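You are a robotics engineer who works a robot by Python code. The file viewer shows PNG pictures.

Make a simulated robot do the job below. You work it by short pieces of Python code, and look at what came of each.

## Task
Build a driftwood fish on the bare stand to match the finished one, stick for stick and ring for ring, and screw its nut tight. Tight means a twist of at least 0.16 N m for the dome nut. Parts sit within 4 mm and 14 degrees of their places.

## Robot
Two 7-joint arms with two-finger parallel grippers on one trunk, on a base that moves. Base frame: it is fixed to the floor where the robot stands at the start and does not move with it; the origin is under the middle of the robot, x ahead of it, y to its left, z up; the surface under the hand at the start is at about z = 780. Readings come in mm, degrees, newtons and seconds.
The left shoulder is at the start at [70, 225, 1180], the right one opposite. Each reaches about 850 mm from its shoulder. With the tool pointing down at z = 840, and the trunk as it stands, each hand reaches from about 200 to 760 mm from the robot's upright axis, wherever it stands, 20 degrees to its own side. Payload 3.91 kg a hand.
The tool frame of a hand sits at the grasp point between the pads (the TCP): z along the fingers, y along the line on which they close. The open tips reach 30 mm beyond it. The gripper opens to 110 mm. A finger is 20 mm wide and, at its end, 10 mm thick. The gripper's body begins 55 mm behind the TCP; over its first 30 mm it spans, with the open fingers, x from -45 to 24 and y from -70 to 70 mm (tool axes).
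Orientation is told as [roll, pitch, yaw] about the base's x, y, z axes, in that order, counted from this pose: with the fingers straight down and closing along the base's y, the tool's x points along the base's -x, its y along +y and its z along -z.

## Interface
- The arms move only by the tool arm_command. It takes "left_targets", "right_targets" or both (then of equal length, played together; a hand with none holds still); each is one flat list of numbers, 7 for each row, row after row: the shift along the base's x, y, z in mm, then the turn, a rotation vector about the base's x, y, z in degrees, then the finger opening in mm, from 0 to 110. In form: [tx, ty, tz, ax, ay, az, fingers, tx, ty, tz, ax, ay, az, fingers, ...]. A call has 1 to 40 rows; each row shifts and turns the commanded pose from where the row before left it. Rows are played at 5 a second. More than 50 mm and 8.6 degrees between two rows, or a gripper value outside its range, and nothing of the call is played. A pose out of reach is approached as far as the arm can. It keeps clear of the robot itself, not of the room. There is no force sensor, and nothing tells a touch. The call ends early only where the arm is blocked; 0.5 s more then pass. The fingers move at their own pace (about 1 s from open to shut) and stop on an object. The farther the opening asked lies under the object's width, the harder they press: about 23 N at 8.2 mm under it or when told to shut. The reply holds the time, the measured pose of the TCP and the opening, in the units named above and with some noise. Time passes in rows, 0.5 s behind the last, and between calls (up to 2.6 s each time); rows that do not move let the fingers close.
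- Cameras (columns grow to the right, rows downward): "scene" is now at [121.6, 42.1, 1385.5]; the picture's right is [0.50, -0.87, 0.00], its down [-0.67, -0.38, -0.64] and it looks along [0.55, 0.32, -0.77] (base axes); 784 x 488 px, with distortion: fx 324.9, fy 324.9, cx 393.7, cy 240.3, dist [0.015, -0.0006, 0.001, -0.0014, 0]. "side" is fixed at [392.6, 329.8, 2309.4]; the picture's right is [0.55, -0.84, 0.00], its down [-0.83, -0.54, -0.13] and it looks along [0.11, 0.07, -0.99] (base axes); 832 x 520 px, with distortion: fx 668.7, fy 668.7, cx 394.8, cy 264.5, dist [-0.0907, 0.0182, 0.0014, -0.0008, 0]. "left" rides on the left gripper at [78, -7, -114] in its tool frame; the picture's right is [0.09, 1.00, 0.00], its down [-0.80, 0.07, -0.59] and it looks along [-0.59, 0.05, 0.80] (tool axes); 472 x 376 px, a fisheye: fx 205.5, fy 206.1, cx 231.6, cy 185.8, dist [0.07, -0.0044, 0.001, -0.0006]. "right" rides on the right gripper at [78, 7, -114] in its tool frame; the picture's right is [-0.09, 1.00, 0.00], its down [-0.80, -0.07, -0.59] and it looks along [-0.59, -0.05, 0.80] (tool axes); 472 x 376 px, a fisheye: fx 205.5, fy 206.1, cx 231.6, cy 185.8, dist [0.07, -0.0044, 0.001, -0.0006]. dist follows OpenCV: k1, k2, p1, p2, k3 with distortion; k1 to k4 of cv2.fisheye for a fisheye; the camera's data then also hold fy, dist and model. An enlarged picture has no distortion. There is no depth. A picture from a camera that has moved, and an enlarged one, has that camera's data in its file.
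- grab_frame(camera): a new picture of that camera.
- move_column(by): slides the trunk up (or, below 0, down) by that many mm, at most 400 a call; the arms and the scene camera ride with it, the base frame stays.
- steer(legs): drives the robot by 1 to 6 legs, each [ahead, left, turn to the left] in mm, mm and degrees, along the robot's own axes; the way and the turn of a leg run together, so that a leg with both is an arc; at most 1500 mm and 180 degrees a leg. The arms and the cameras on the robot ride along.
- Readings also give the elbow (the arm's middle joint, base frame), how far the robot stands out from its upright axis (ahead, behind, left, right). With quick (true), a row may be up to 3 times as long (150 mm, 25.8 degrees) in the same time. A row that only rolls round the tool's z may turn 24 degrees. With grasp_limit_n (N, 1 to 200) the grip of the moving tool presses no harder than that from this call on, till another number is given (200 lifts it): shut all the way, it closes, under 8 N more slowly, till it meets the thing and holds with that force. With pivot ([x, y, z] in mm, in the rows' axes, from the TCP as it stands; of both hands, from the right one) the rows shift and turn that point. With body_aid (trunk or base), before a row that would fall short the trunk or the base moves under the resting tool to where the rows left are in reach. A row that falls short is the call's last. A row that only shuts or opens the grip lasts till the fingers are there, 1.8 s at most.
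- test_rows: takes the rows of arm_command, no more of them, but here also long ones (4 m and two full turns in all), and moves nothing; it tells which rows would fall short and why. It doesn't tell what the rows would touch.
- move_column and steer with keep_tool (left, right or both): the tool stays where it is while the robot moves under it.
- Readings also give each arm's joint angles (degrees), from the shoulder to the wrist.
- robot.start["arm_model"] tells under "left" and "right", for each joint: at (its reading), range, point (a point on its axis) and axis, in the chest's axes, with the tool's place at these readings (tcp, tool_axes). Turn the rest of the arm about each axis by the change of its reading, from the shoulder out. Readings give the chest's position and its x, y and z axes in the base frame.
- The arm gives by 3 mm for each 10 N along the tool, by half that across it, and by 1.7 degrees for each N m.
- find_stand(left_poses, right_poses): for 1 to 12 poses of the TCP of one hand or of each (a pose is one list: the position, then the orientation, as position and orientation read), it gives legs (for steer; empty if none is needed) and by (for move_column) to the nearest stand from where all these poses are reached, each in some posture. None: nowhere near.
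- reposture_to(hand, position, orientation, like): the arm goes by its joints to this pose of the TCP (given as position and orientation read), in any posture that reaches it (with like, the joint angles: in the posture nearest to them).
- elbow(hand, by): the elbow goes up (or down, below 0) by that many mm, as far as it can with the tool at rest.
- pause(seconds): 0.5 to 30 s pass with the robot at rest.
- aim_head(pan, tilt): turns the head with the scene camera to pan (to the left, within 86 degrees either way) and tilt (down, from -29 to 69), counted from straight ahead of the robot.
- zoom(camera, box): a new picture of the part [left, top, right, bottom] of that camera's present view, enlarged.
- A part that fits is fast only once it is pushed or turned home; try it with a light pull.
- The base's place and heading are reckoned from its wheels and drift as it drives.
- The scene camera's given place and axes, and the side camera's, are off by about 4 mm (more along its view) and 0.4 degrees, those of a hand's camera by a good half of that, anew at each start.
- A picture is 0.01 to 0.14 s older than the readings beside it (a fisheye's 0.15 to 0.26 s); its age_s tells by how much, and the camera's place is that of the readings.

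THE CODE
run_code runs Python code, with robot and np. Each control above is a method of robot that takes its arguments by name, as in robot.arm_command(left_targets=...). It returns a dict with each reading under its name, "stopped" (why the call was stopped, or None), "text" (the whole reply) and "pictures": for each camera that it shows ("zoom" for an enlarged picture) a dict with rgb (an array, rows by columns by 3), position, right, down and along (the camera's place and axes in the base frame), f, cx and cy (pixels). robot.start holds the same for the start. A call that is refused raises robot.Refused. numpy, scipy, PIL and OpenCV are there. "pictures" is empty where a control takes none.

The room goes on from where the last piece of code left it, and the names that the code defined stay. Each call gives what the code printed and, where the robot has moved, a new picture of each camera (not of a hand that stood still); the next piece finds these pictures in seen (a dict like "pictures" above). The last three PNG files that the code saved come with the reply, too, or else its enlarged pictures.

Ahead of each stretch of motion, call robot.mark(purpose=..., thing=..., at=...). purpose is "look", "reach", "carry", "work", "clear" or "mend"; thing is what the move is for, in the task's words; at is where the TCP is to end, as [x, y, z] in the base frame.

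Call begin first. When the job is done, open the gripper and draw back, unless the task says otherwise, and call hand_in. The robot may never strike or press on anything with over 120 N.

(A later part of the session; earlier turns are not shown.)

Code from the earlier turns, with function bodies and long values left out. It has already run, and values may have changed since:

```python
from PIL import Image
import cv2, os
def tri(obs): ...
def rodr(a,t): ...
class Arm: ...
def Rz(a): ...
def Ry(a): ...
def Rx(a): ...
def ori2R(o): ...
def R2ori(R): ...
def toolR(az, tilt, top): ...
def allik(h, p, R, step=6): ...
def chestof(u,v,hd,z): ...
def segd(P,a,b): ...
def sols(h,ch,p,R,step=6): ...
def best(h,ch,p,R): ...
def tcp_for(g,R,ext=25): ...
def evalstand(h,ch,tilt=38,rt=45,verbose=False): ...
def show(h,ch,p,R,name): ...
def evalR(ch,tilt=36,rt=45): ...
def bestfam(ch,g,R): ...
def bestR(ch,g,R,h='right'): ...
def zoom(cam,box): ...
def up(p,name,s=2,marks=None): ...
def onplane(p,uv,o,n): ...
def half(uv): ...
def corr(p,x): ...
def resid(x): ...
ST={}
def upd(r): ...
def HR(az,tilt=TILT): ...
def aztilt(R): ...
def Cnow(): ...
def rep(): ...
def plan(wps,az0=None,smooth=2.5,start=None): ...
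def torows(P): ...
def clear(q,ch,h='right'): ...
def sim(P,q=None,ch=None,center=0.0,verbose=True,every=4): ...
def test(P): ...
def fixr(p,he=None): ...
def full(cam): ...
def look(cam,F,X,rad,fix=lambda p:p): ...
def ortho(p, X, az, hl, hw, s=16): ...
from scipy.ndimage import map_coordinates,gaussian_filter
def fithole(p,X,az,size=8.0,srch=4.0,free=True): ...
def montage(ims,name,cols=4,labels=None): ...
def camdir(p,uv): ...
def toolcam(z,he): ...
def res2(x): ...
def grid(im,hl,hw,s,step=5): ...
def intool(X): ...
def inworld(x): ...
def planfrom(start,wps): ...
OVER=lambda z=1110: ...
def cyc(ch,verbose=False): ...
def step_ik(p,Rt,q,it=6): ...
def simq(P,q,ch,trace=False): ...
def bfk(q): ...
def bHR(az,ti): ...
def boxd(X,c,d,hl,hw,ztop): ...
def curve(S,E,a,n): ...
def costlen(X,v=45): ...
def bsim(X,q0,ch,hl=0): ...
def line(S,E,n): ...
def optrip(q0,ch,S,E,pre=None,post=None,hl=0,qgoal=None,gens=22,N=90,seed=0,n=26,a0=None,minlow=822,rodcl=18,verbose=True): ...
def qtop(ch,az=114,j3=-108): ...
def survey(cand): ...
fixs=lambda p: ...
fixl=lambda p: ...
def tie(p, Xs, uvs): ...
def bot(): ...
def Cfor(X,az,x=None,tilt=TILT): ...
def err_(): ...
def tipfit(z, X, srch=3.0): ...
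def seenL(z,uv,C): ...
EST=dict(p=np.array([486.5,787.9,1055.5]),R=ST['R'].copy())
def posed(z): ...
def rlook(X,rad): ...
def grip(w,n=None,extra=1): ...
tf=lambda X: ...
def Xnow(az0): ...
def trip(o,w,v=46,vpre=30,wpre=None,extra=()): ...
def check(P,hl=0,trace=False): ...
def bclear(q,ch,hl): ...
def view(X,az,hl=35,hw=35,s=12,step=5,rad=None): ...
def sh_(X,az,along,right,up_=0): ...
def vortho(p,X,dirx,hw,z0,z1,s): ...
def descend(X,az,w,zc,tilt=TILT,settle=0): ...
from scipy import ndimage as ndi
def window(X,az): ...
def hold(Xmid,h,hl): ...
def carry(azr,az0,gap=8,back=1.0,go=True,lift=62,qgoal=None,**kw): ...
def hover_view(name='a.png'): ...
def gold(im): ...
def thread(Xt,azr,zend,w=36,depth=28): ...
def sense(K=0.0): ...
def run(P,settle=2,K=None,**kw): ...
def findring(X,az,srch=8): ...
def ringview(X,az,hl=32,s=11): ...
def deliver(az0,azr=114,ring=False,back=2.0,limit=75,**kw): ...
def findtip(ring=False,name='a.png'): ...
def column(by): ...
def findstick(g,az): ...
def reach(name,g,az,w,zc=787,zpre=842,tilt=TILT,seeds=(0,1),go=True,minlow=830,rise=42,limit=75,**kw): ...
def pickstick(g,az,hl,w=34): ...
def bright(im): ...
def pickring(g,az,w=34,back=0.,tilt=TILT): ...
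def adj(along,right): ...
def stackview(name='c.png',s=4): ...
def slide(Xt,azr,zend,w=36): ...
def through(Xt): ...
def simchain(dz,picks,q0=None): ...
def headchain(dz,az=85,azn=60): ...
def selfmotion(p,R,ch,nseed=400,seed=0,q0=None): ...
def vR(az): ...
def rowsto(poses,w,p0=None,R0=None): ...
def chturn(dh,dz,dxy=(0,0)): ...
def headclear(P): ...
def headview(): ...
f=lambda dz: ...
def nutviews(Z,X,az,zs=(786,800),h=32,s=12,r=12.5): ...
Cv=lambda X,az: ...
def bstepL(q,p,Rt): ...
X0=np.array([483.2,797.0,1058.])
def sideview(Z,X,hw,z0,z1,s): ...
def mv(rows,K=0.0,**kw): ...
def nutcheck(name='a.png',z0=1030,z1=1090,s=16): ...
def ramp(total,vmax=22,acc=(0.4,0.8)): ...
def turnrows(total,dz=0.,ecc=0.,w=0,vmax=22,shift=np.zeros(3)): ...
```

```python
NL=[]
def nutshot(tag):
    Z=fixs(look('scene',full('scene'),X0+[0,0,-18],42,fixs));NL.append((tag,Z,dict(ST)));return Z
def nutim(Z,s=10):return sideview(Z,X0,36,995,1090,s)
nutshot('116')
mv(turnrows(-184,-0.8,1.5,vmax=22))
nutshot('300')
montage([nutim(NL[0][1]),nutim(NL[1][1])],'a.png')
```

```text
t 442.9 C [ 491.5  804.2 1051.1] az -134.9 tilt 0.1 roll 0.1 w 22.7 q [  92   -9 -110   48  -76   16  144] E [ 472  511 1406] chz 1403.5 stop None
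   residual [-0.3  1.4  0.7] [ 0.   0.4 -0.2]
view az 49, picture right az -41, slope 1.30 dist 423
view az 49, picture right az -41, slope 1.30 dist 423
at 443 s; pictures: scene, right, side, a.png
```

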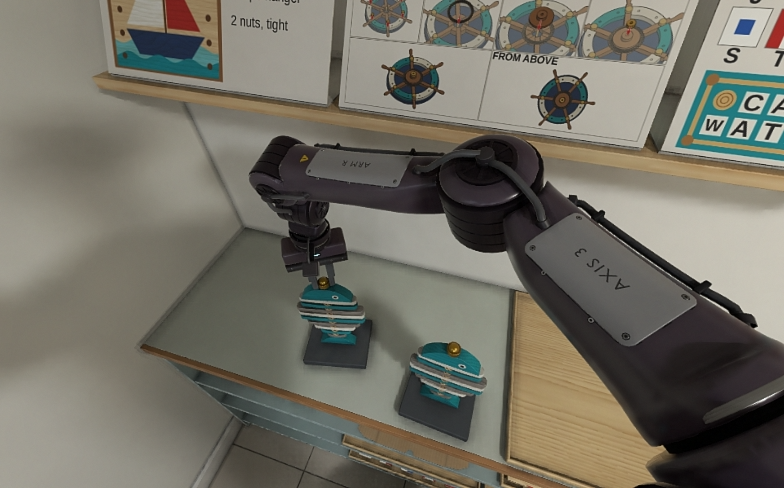

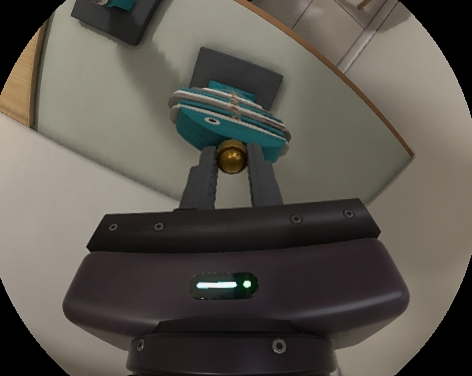

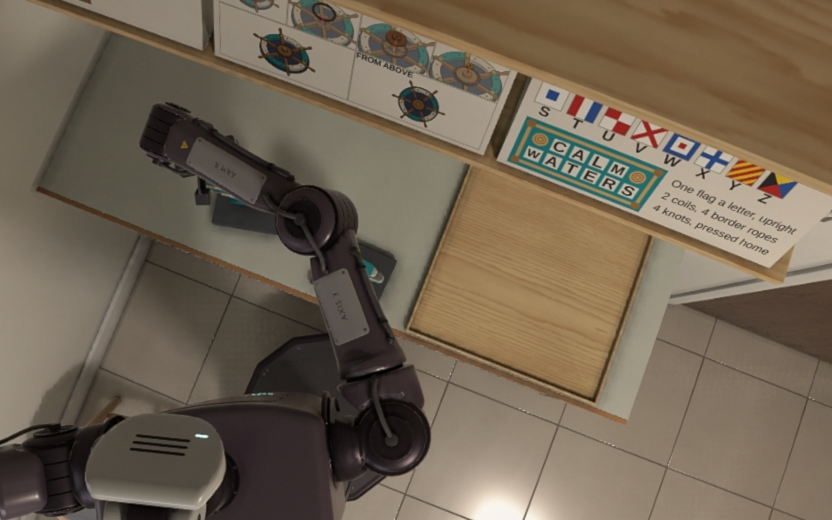

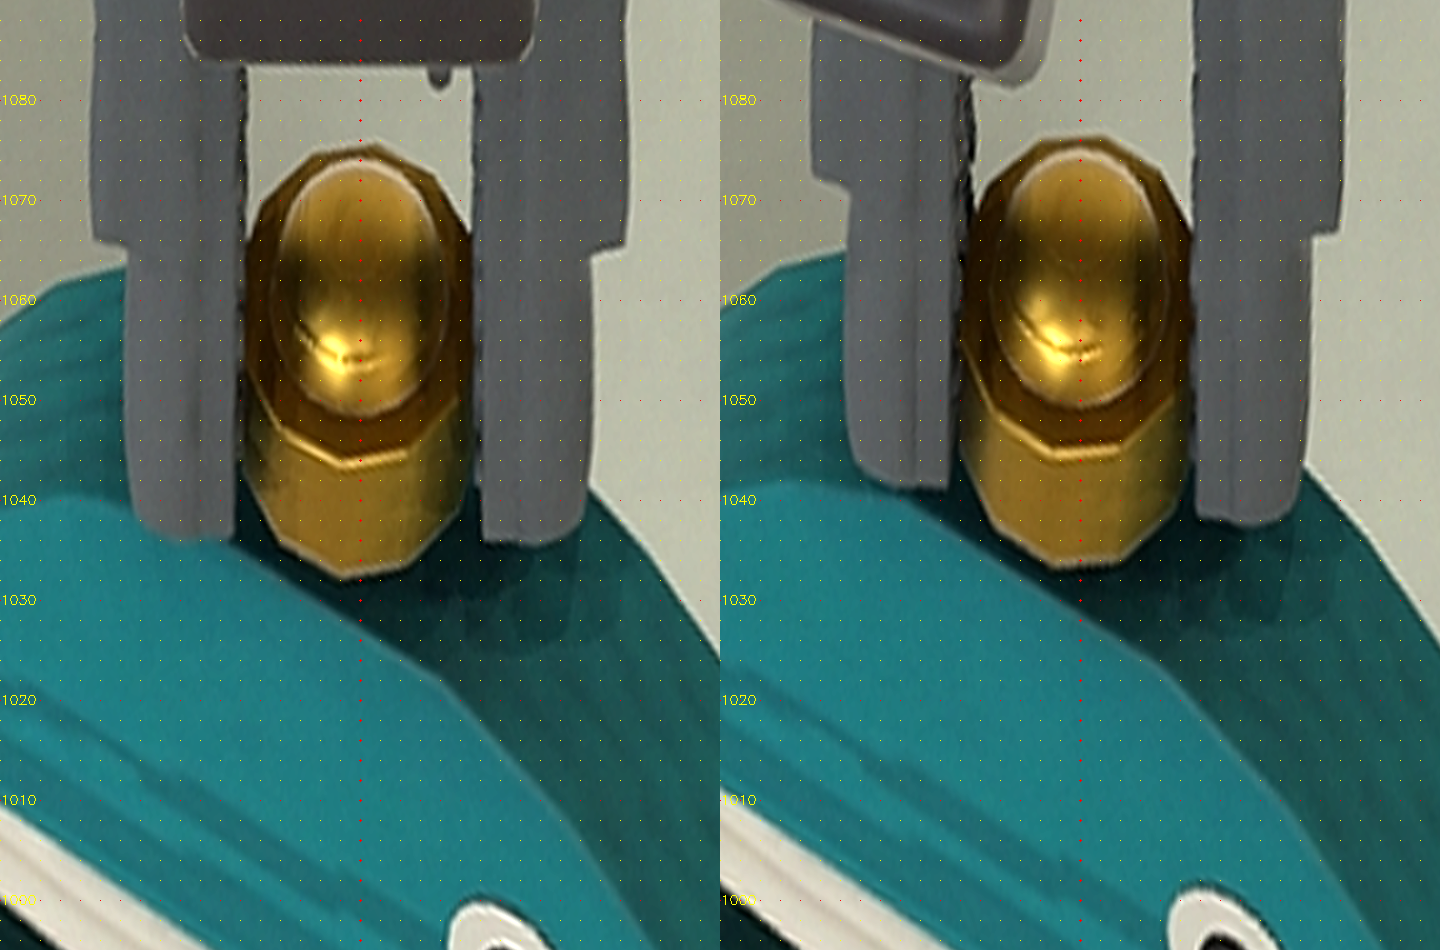

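```python
def nuttop(zrel,name=None):
    az=aztilt(ST['R'])[0];X=np.r_[ST['p'][:2],zrel];Z=rlook(X,20)
    A=grid(bright(ortho(Z,X,az,18,18,20)),18,18,20,2);cv2.circle(A,(360,360),int(9*20),(0,255,0),1);cv2.circle(A,(360,360),int(12.2*20),(0,255,0),1);return A
robot.mark(purpose='work',thing='regrip the dome nut',at=list(ST['p']))
mv([(np.zeros(3),0,32)])
A=nuttop(1046.6+4.1+11.5);nutshot('open1')
a=aztilt(EST['R'])[0]
mv(turnrows(307,0.3,0,w=32,vmax=23.5,shift=1.5*Rz(a)[:,0]))
B=nuttop(1046.6+4.1+11.5)
montage([A,B],'a.png');Zs,ZL=nutcheck('b.png')
```

```text
t 443.9 C [ 491.5  804.2 1051.1] az -134.9 tilt 0.1 roll 0.1 w 31.8 q [  92   -9 -110   48  -76   15  144] E [ 473  513 1406] chz 1403.6 stop None
   residual [ 0.8  1.2 -0.8] [-0.1  0.3  0.2]
t 447.3 C [ 493.3  794.8 1051.4] az 172.1 tilt 0.1 roll 0.1 w 31.8 q [ 104  -12 -132   59  -55   34 -145] E [ 459  512 1455] chz 1401.5 stop None
   residual [-0.3  0.5 -2.3] [-0.1 -0.   0.4]
view az 49, picture right az -41, slope 1.30 dist 422
view az -17, picture right az -107, slope 0.61 dist 512
at 447 s; pictures: scene, right, side, a.png, b.png
```

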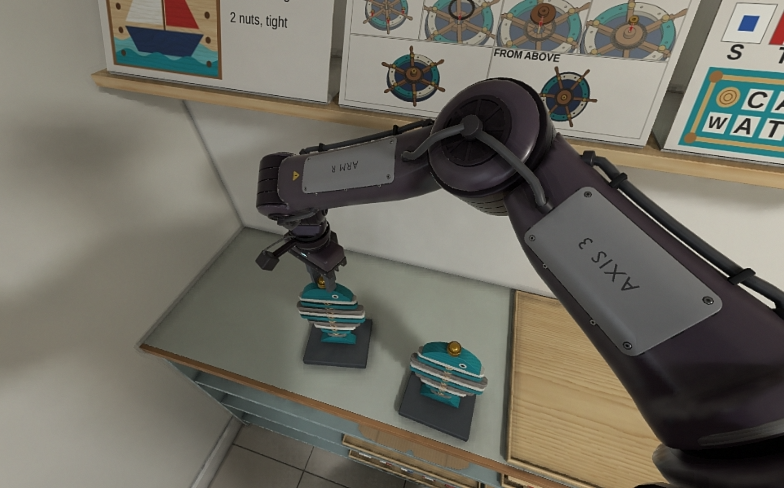

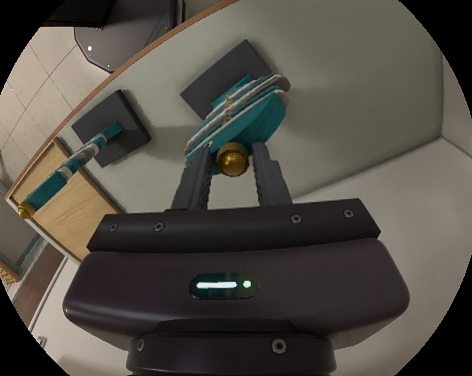

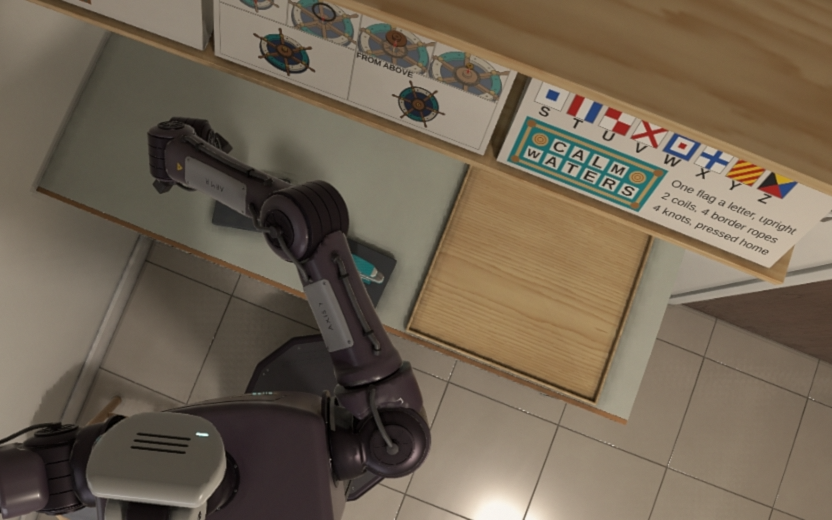

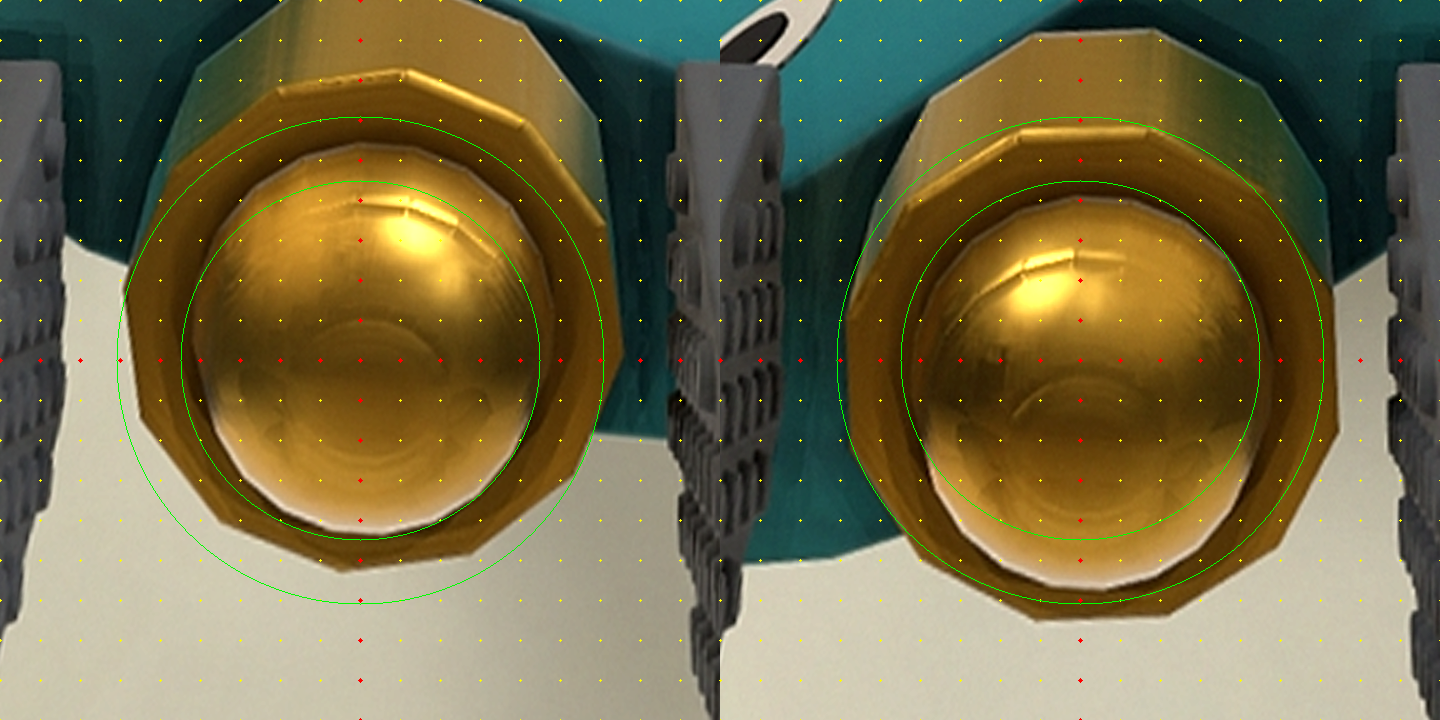

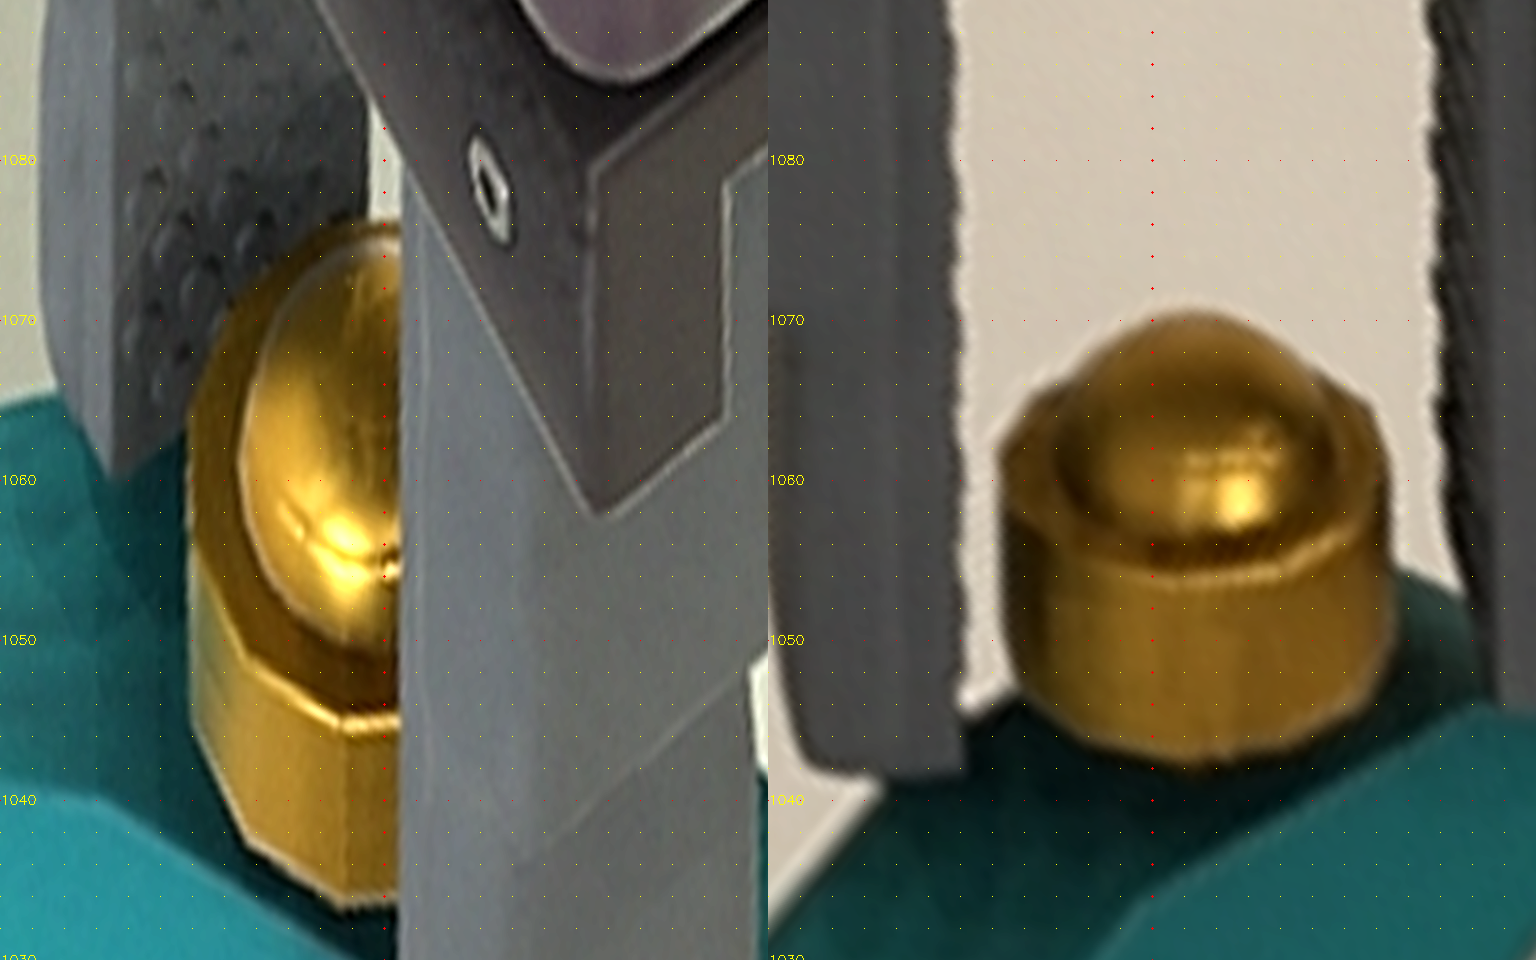

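```python
def stroke(total,corr=np.zeros(3),n=10,dz=None,vmax=23.5):
    robot.mark(purpose='work',thing='screw the dome nut on',at=list(ST['p']+corr-[0,0,total/360]))
    rows=([(corr,0,ST['wc'])] if np.linalg.norm(corr)>0 else [])+[(np.zeros(3),0,0)]+turnrows(-total,-total/360 if dz is None else dz,0,vmax=vmax)
    mv(rows,grasp_limit_n=n)
def windback(total,up=0.9):
    robot.mark(purpose='work',thing='regrip the dome nut',at=list(ST['p']+[0,0,up]))
    mv([(np.zeros(3),0,32)]+turnrows(total,up,0,w=32,vmax=23.5))
stroke(320,sh_(np.zeros(3),172,0,0.5,0.3))
nutshot('620')
def nutim(Z,s=10):return sideview(Z,X0,26,985,1082,s)
montage([nutim(NL[2][1]),nutim(NL[-1][1])],'a.png')
```

```text
t 451.9 C [ 491.9  801.9 1050.8] az -147.9 tilt 0.1 roll 0.1 w 22.8 q [  90   -9 -106   47  -78   11  155] E [ 475  508 1398] chz 1401.4 stop None
   residual [-1.   0.5 -1.7] [-0.2 -0.   0.1]
view az 49, picture right az -41, slope 1.31 dist 422
view az 49, picture right az -41, slope 1.30 dist 422
at 452 s; pictures: scene, right, side, a.png
```

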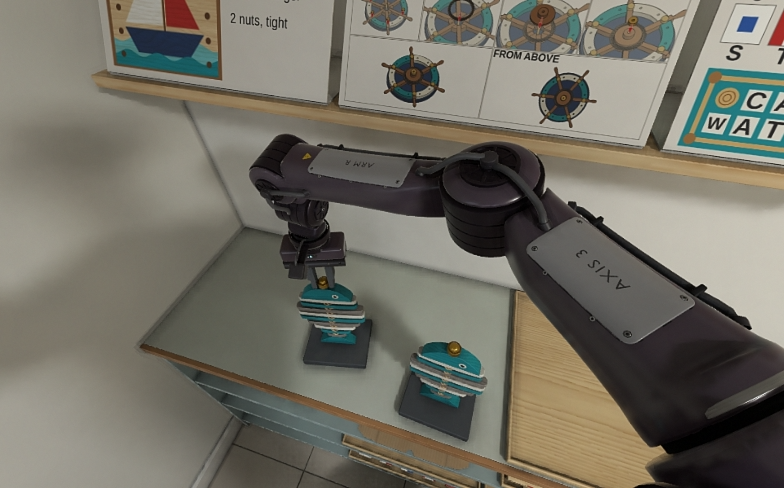

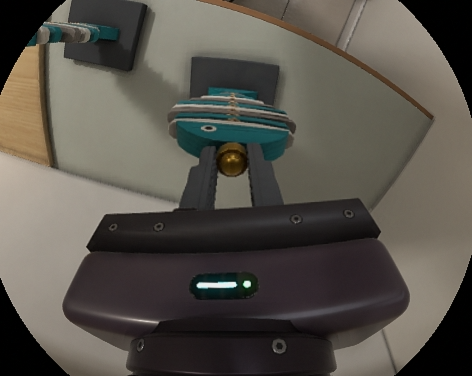

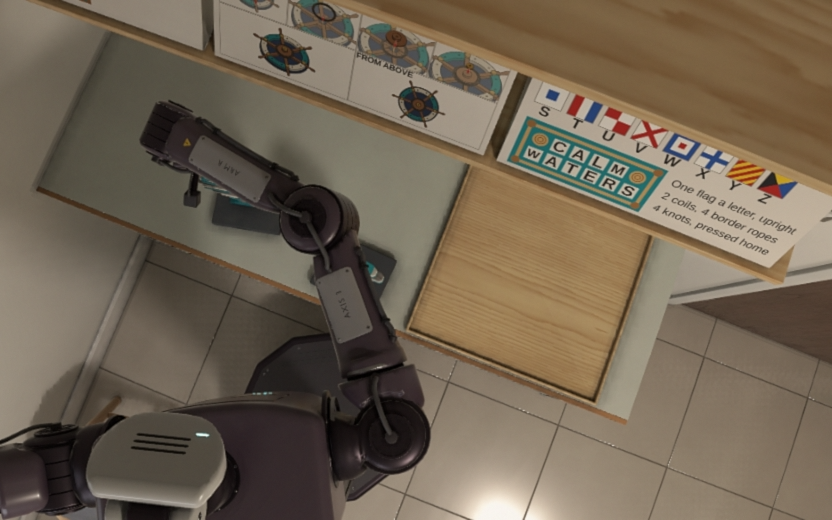

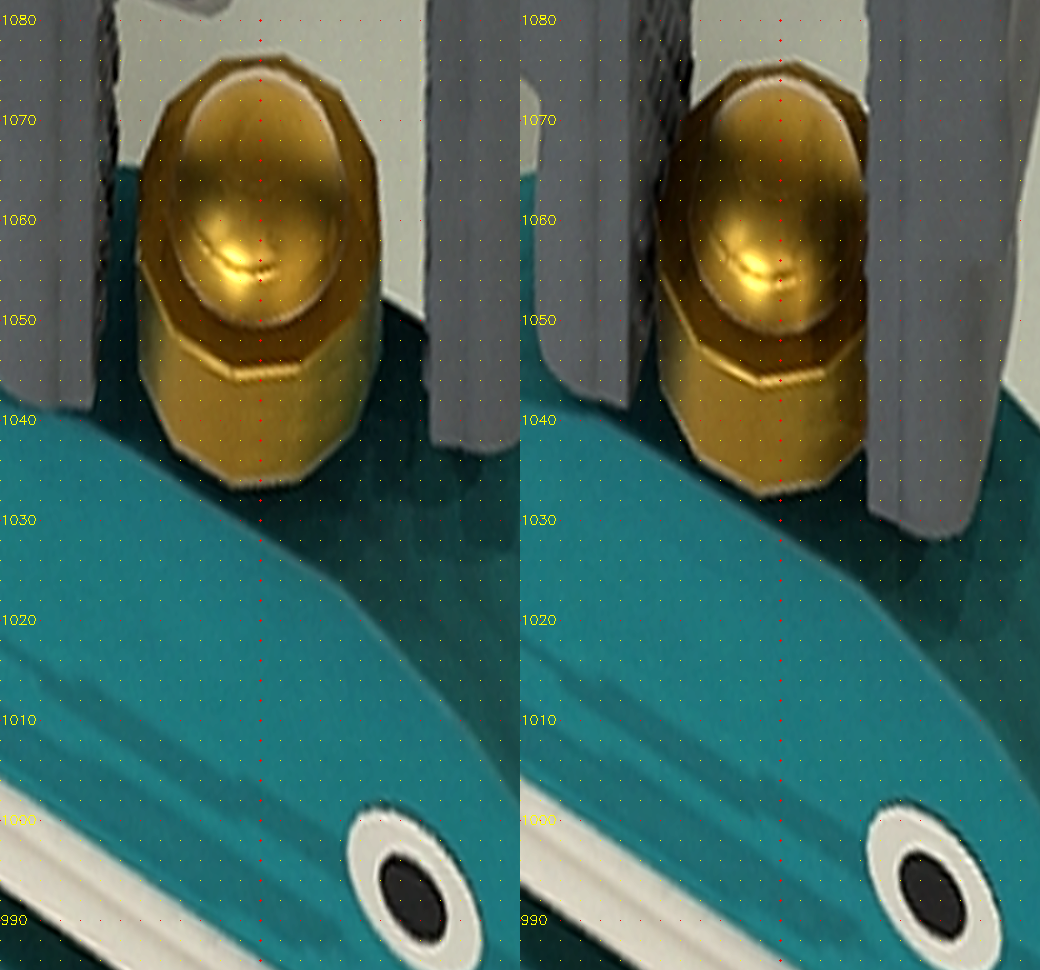

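```python
windback(320,1.0)
A=nuttop(1046.6+3.2+11.5-(-1.2))
def nutcentre(ztop):
    az=aztilt(ST['R'])[0];X=np.r_[ST['p'][:2],ztop];Z=rlook(X,20);s=16;h=18;im=ortho(Z,X,az,h,h,s).astype(float)
    G=(gaussian_filter((im[...,0]-im[...,2])/(im.sum(-1)+20),1.5)>0.2);G=ndi.binary_fill_holes(ndi.binary_opening(G,iterations=3));lb,k=ndi.label(G);G=lb==lb[h*s,h*s]
    yy,xx=np.nonzero(G);row=G[h*s-2*s:h*s+2*s].any(0);xs=np.nonzero(row)[0];cx=(xs.min()+xs.max()+1)/2/s-h;wd=(np.ptp(xs)+1)/s;cy=h-(yy.max()+1)/s+12.2
    print('   nut along %.2f right %.2f width %.1f'%(cy,cx,wd));return cy,cx,wd
cy,cx,wd=nutcentre(1046.6+3.2+11.5+1.2)
Image.fromarray(A).save('b.png')
if 23<wd<26 and abs(cx)<2 and abs(cy)<2:
    stroke(320,sh_(np.zeros(3),172,0.6*cy,0.7*cx,0) if np.hypot(cx,cy)>0.7 else np.zeros(3))
    nutshot('940')
    montage([nutim(NL[-2][1]),nutim(NL[-1][1])],'a.png')
```

```text
t 456.0 C [ 493.3  795.2 1051.8] az 172.1 tilt 0.1 roll 0.1 w 32.0 q [ 103  -11 -130   58  -57   32 -147] E [ 463  511 1453] chz 1401.4 stop None
   residual [ 0.2 -0.2 -0.5] [0.2 0.3 0.1]
   nut along 1.01 right -0.75 width 24.2
t 460.5 C [ 491.2  801.4 1050.9] az -147.9 tilt 0.1 roll 0.1 w 22.3 q [  92   -9 -109   48  -77   14  156] E [ 472  511 1401] chz 1397.7 stop None
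   residual [ 0.4  1.8 -1.1] [-0.3  0.3  0.1]
view az 49, picture right az -41, slope 1.30 dist 422
view az 49, picture right az -41, slope 1.29 dist 422
at 460 s; pictures: scene, side, b.png, a.png
```

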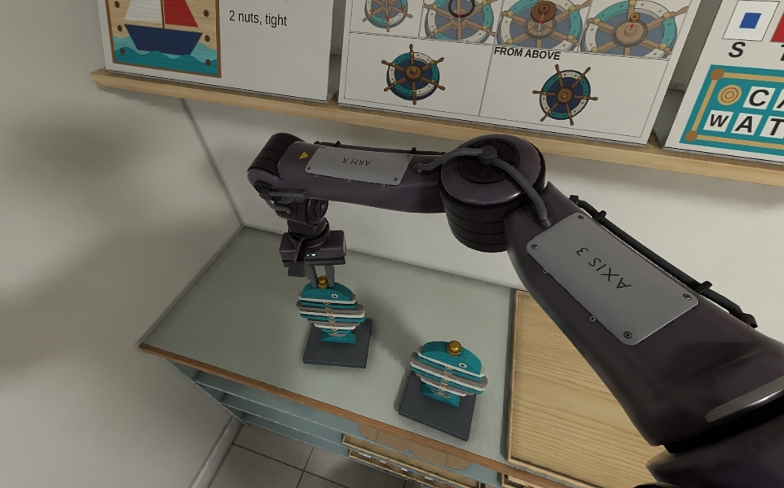

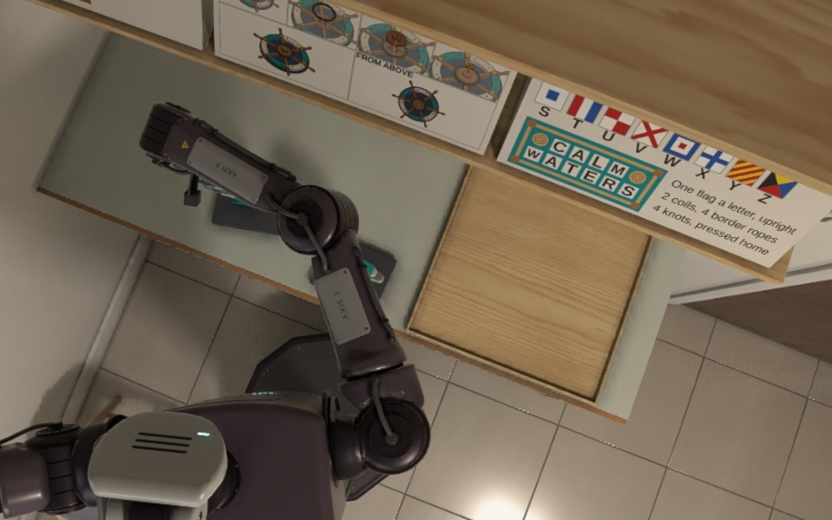

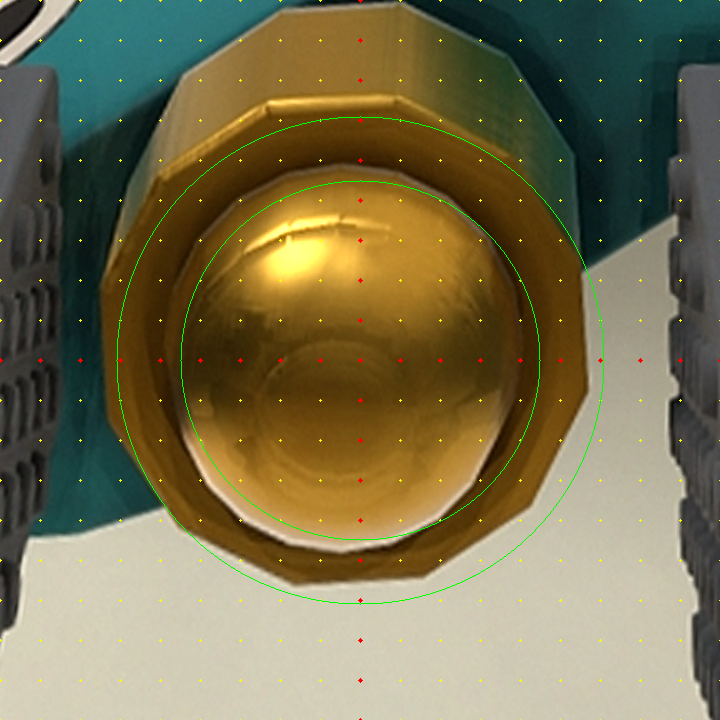

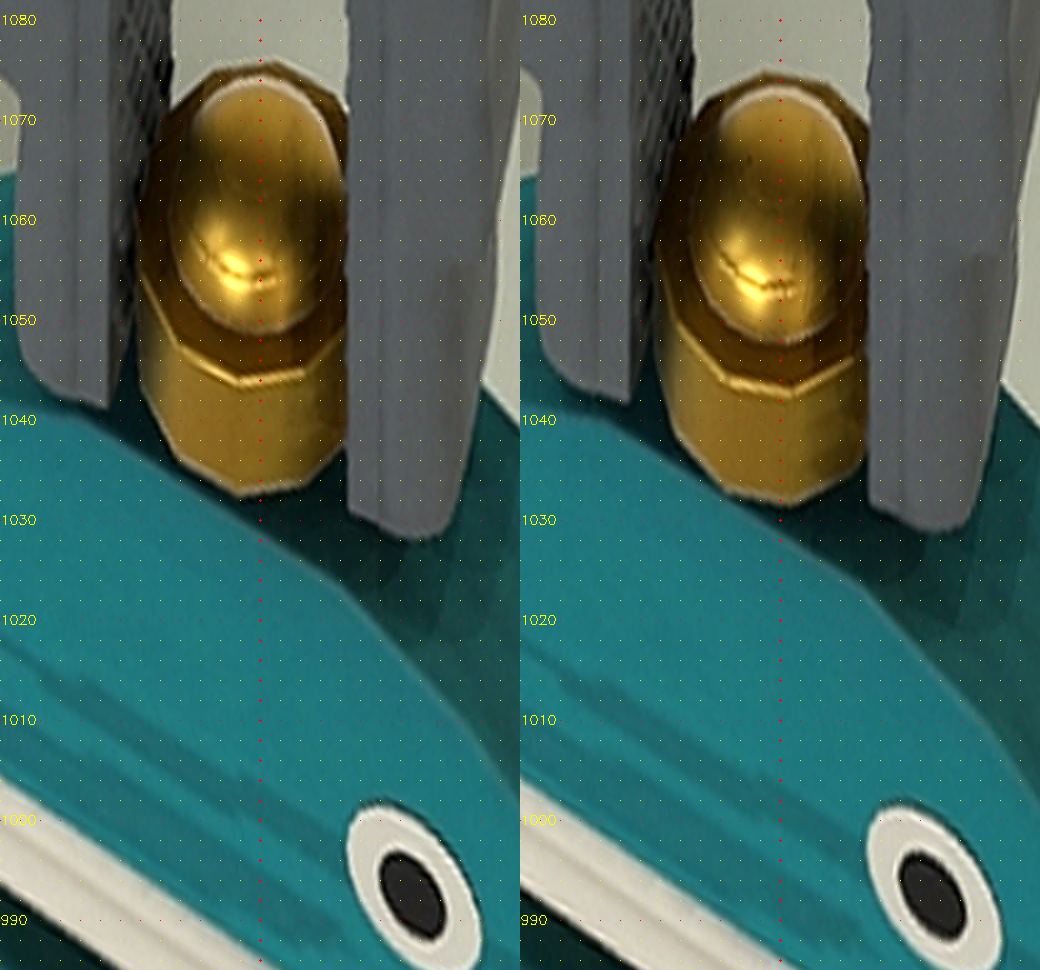

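```python
windback(320,0.7)
cy,cx,wd=nutcentre(1046.6+2.3+11.5+1.0)
Image.fromarray(nuttop(1046.6+2.3+11.5+1.0)).save('b.png')
if 23<wd<26 and abs(cx)<2 and abs(cy)<2:
    stroke(320,sh_(np.zeros(3),172,0.6*cy,0.7*cx,0) if np.hypot(cx,cy)>0.9 else np.zeros(3))
    nutshot('1260')
    montage([nutim(NL[-2][1]),nutim(NL[-1][1])],'a.png')
```

```text
t 464.7 C [ 492.7  794.8 1051.6] az 172.1 tilt 0.1 roll 0.1 w 31.9 q [ 102  -12 -129   58  -58   32 -147] E [ 463  515 1449] chz 1403.2 stop None
   residual [-0.8  0.2 -1.7] [-0.1  0.1  0.1]
   nut along -2.18 right 0.72 width 25.1
at 465 s; pictures: scene, right, side, b.png
```

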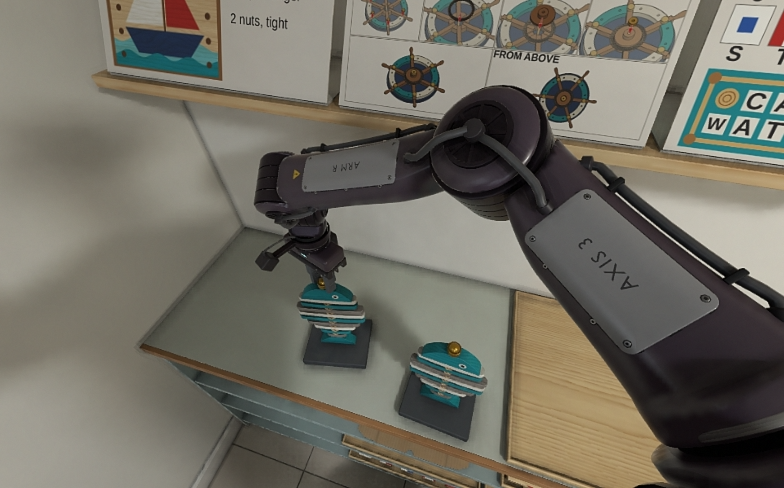

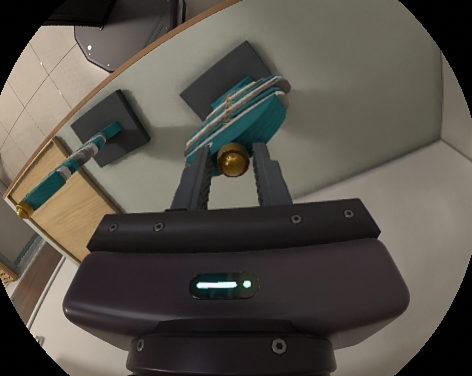

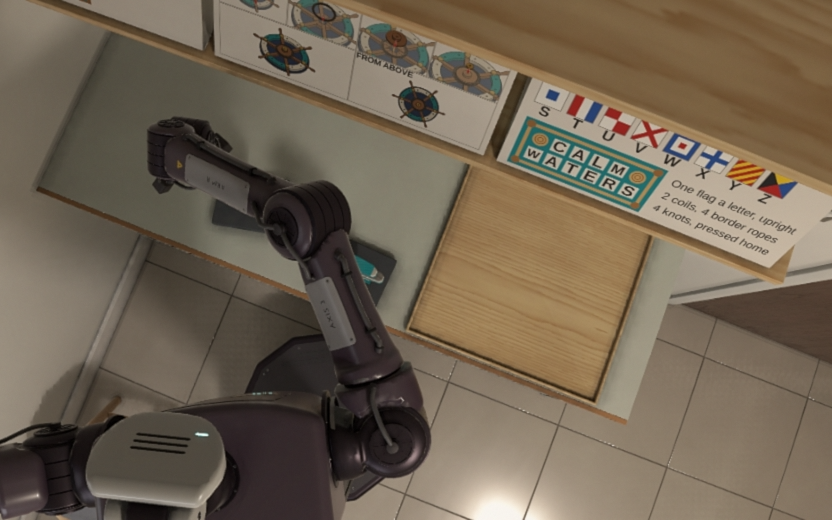

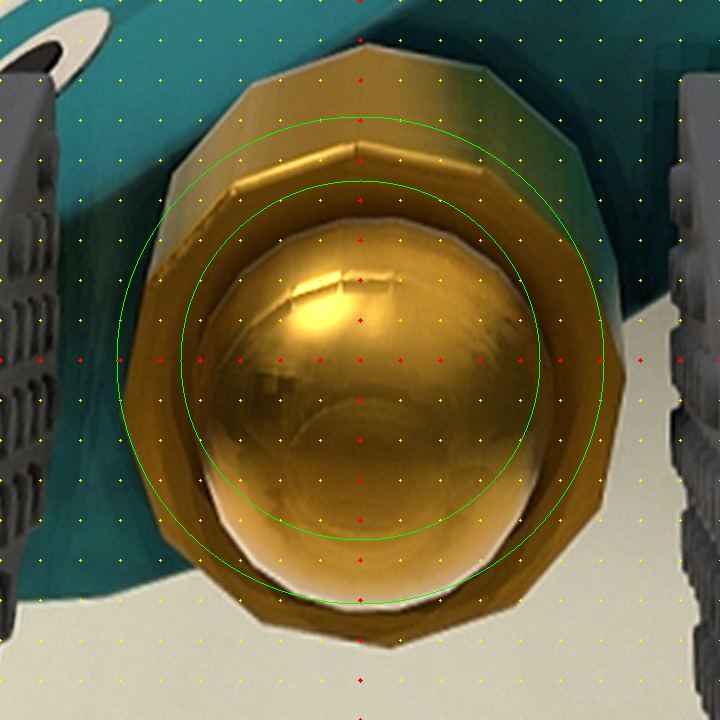

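```python
stroke(320,sh_(np.zeros(3),172,-0.7,0.4,0.3))
nutshot('1260')
montage([nutim(NL[-2][1]),nutim(NL[-1][1])],'a.png')
ZL=fixl(look('left',full('left'),X0+[0,0,-5],25,fixl));Image.fromarray(sideview(ZL,X0,30,1025,1080,14)).save('b.png')
```

```text
t 469.6 C [ 492.   801.7 1051. ] az -147.9 tilt 0.1 roll 0.1 w 22.6 q [  91   -9 -107   48  -78   12  156] E [ 474  510 1400] chz 1400.6 stop None
   residual [-1.3 -0.1 -2.1] [-0.1  0.1 -0.1]
view az 49, picture right az -41, slope 1.29 dist 422
view az 49, picture right az -41, slope 1.30 dist 422
view az -17, picture right az -107, slope 0.61 dist 511
at 470 s; pictures: scene, right, side, a.png, b.png
```

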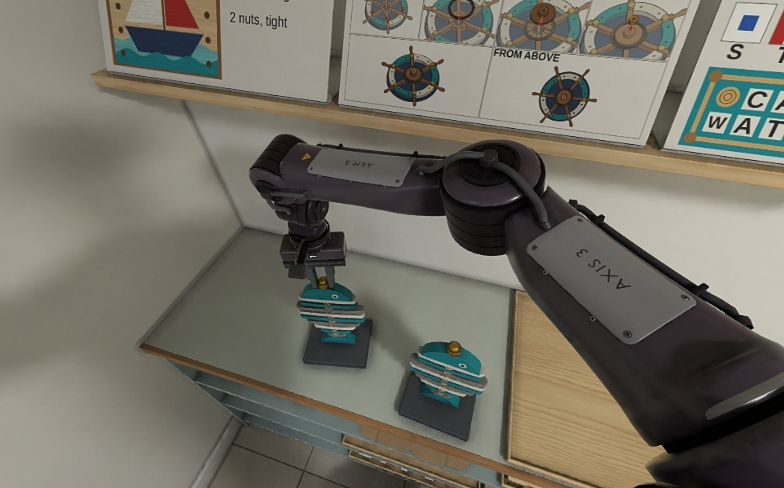

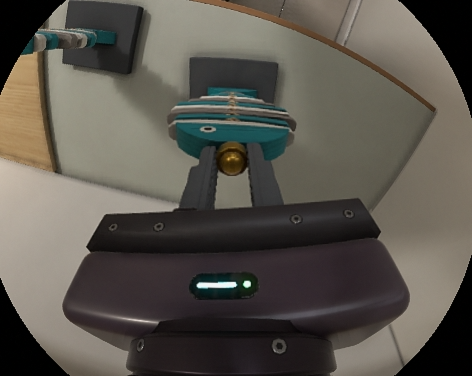

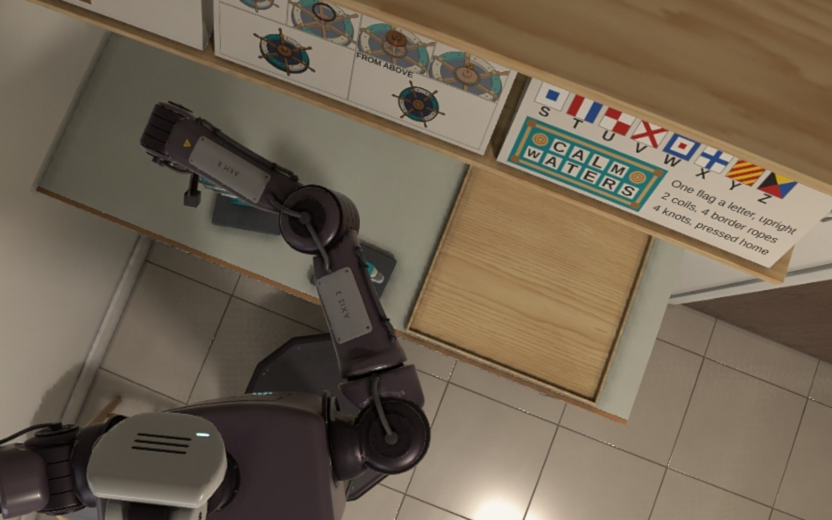

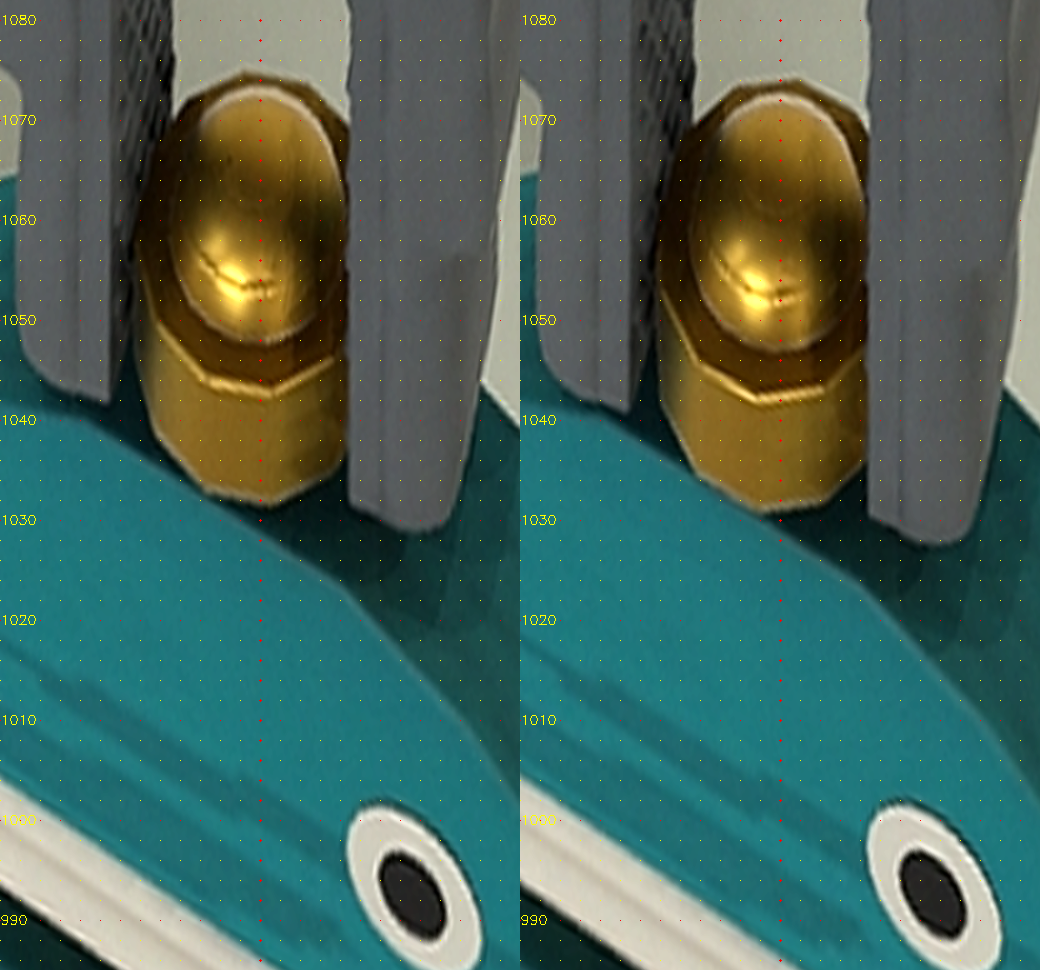

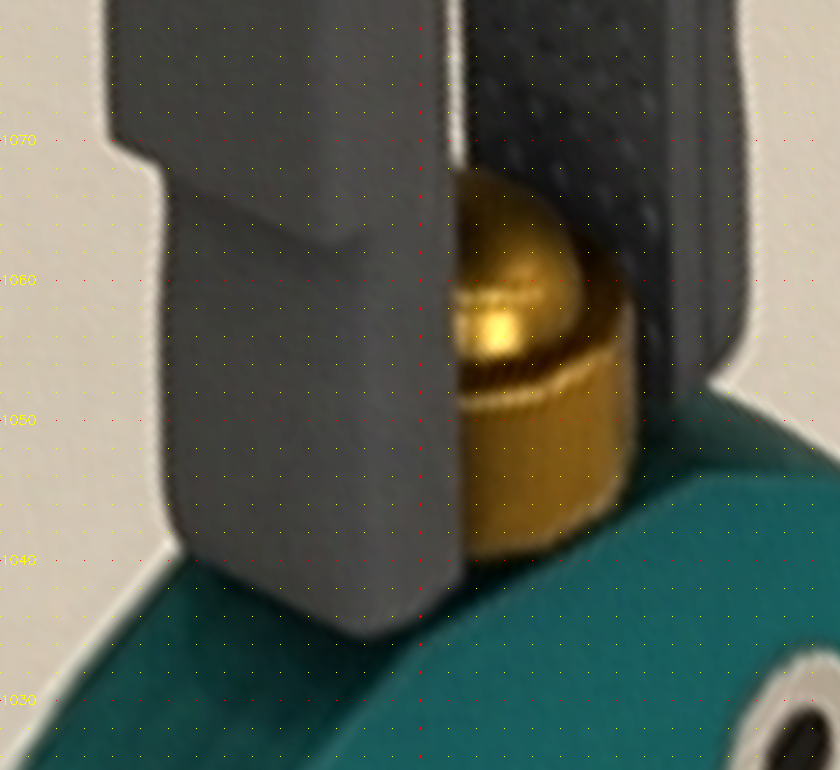

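```python
windback(320,0.9)
cy,cx,wd=nutcentre(1046.6+1.5+11.5+1.4)
Image.fromarray(nuttop(1046.6+1.5+11.5+1.4)).save('b.png')
if 23<wd<26 and abs(cx)<2.5 and abs(cy)<2.5:
    stroke(320,sh_(np.zeros(3),172,0.4*cy,0.5*cx,0) if np.hypot(cx,cy)>1.3 else np.zeros(3),n=6)
    nutshot('1580')
    montage([nutim(NL[-2][1]),nutim(NL[-1][1])],'a.png')
    ZL=fixl(look('left',full('left'),X0+[0,0,-5],25,fixl));Image.fromarray(sideview(ZL,X0,30,1025,1080,14)).save('c.png')
```

```text
t 473.8 C [ 493.4  795.1 1051.9] az 172.1 tilt 0.1 roll 0.1 w 31.7 q [ 102  -12 -130   58  -58   32 -147] E [ 458  514 1452] chz 1404.4 stop None
   residual [-1.   0.1 -1.5] [-0.1 -0.1  0. ]
   nut along 0.01 right 0.22 width 24.8
t 478.8 C [ 492.   801.7 1051. ] az -147.9 tilt 0.1 roll 0.1 w 24.2 q [  93   -9 -111   49  -75   16  158] E [ 472  510 1409] chz 1400.9 stop None
   residual [ 0.5  1.9 -1.6] [-0.3  0.1 -0.1]
view az 49, picture right az -41, slope 1.30 dist 422
view az 49, picture right az -41, slope 1.30 dist 422
view az -18, picture right az -108, slope 0.61 dist 512
at 479 s; pictures: scene, side, b.png, a.png, c.png
```

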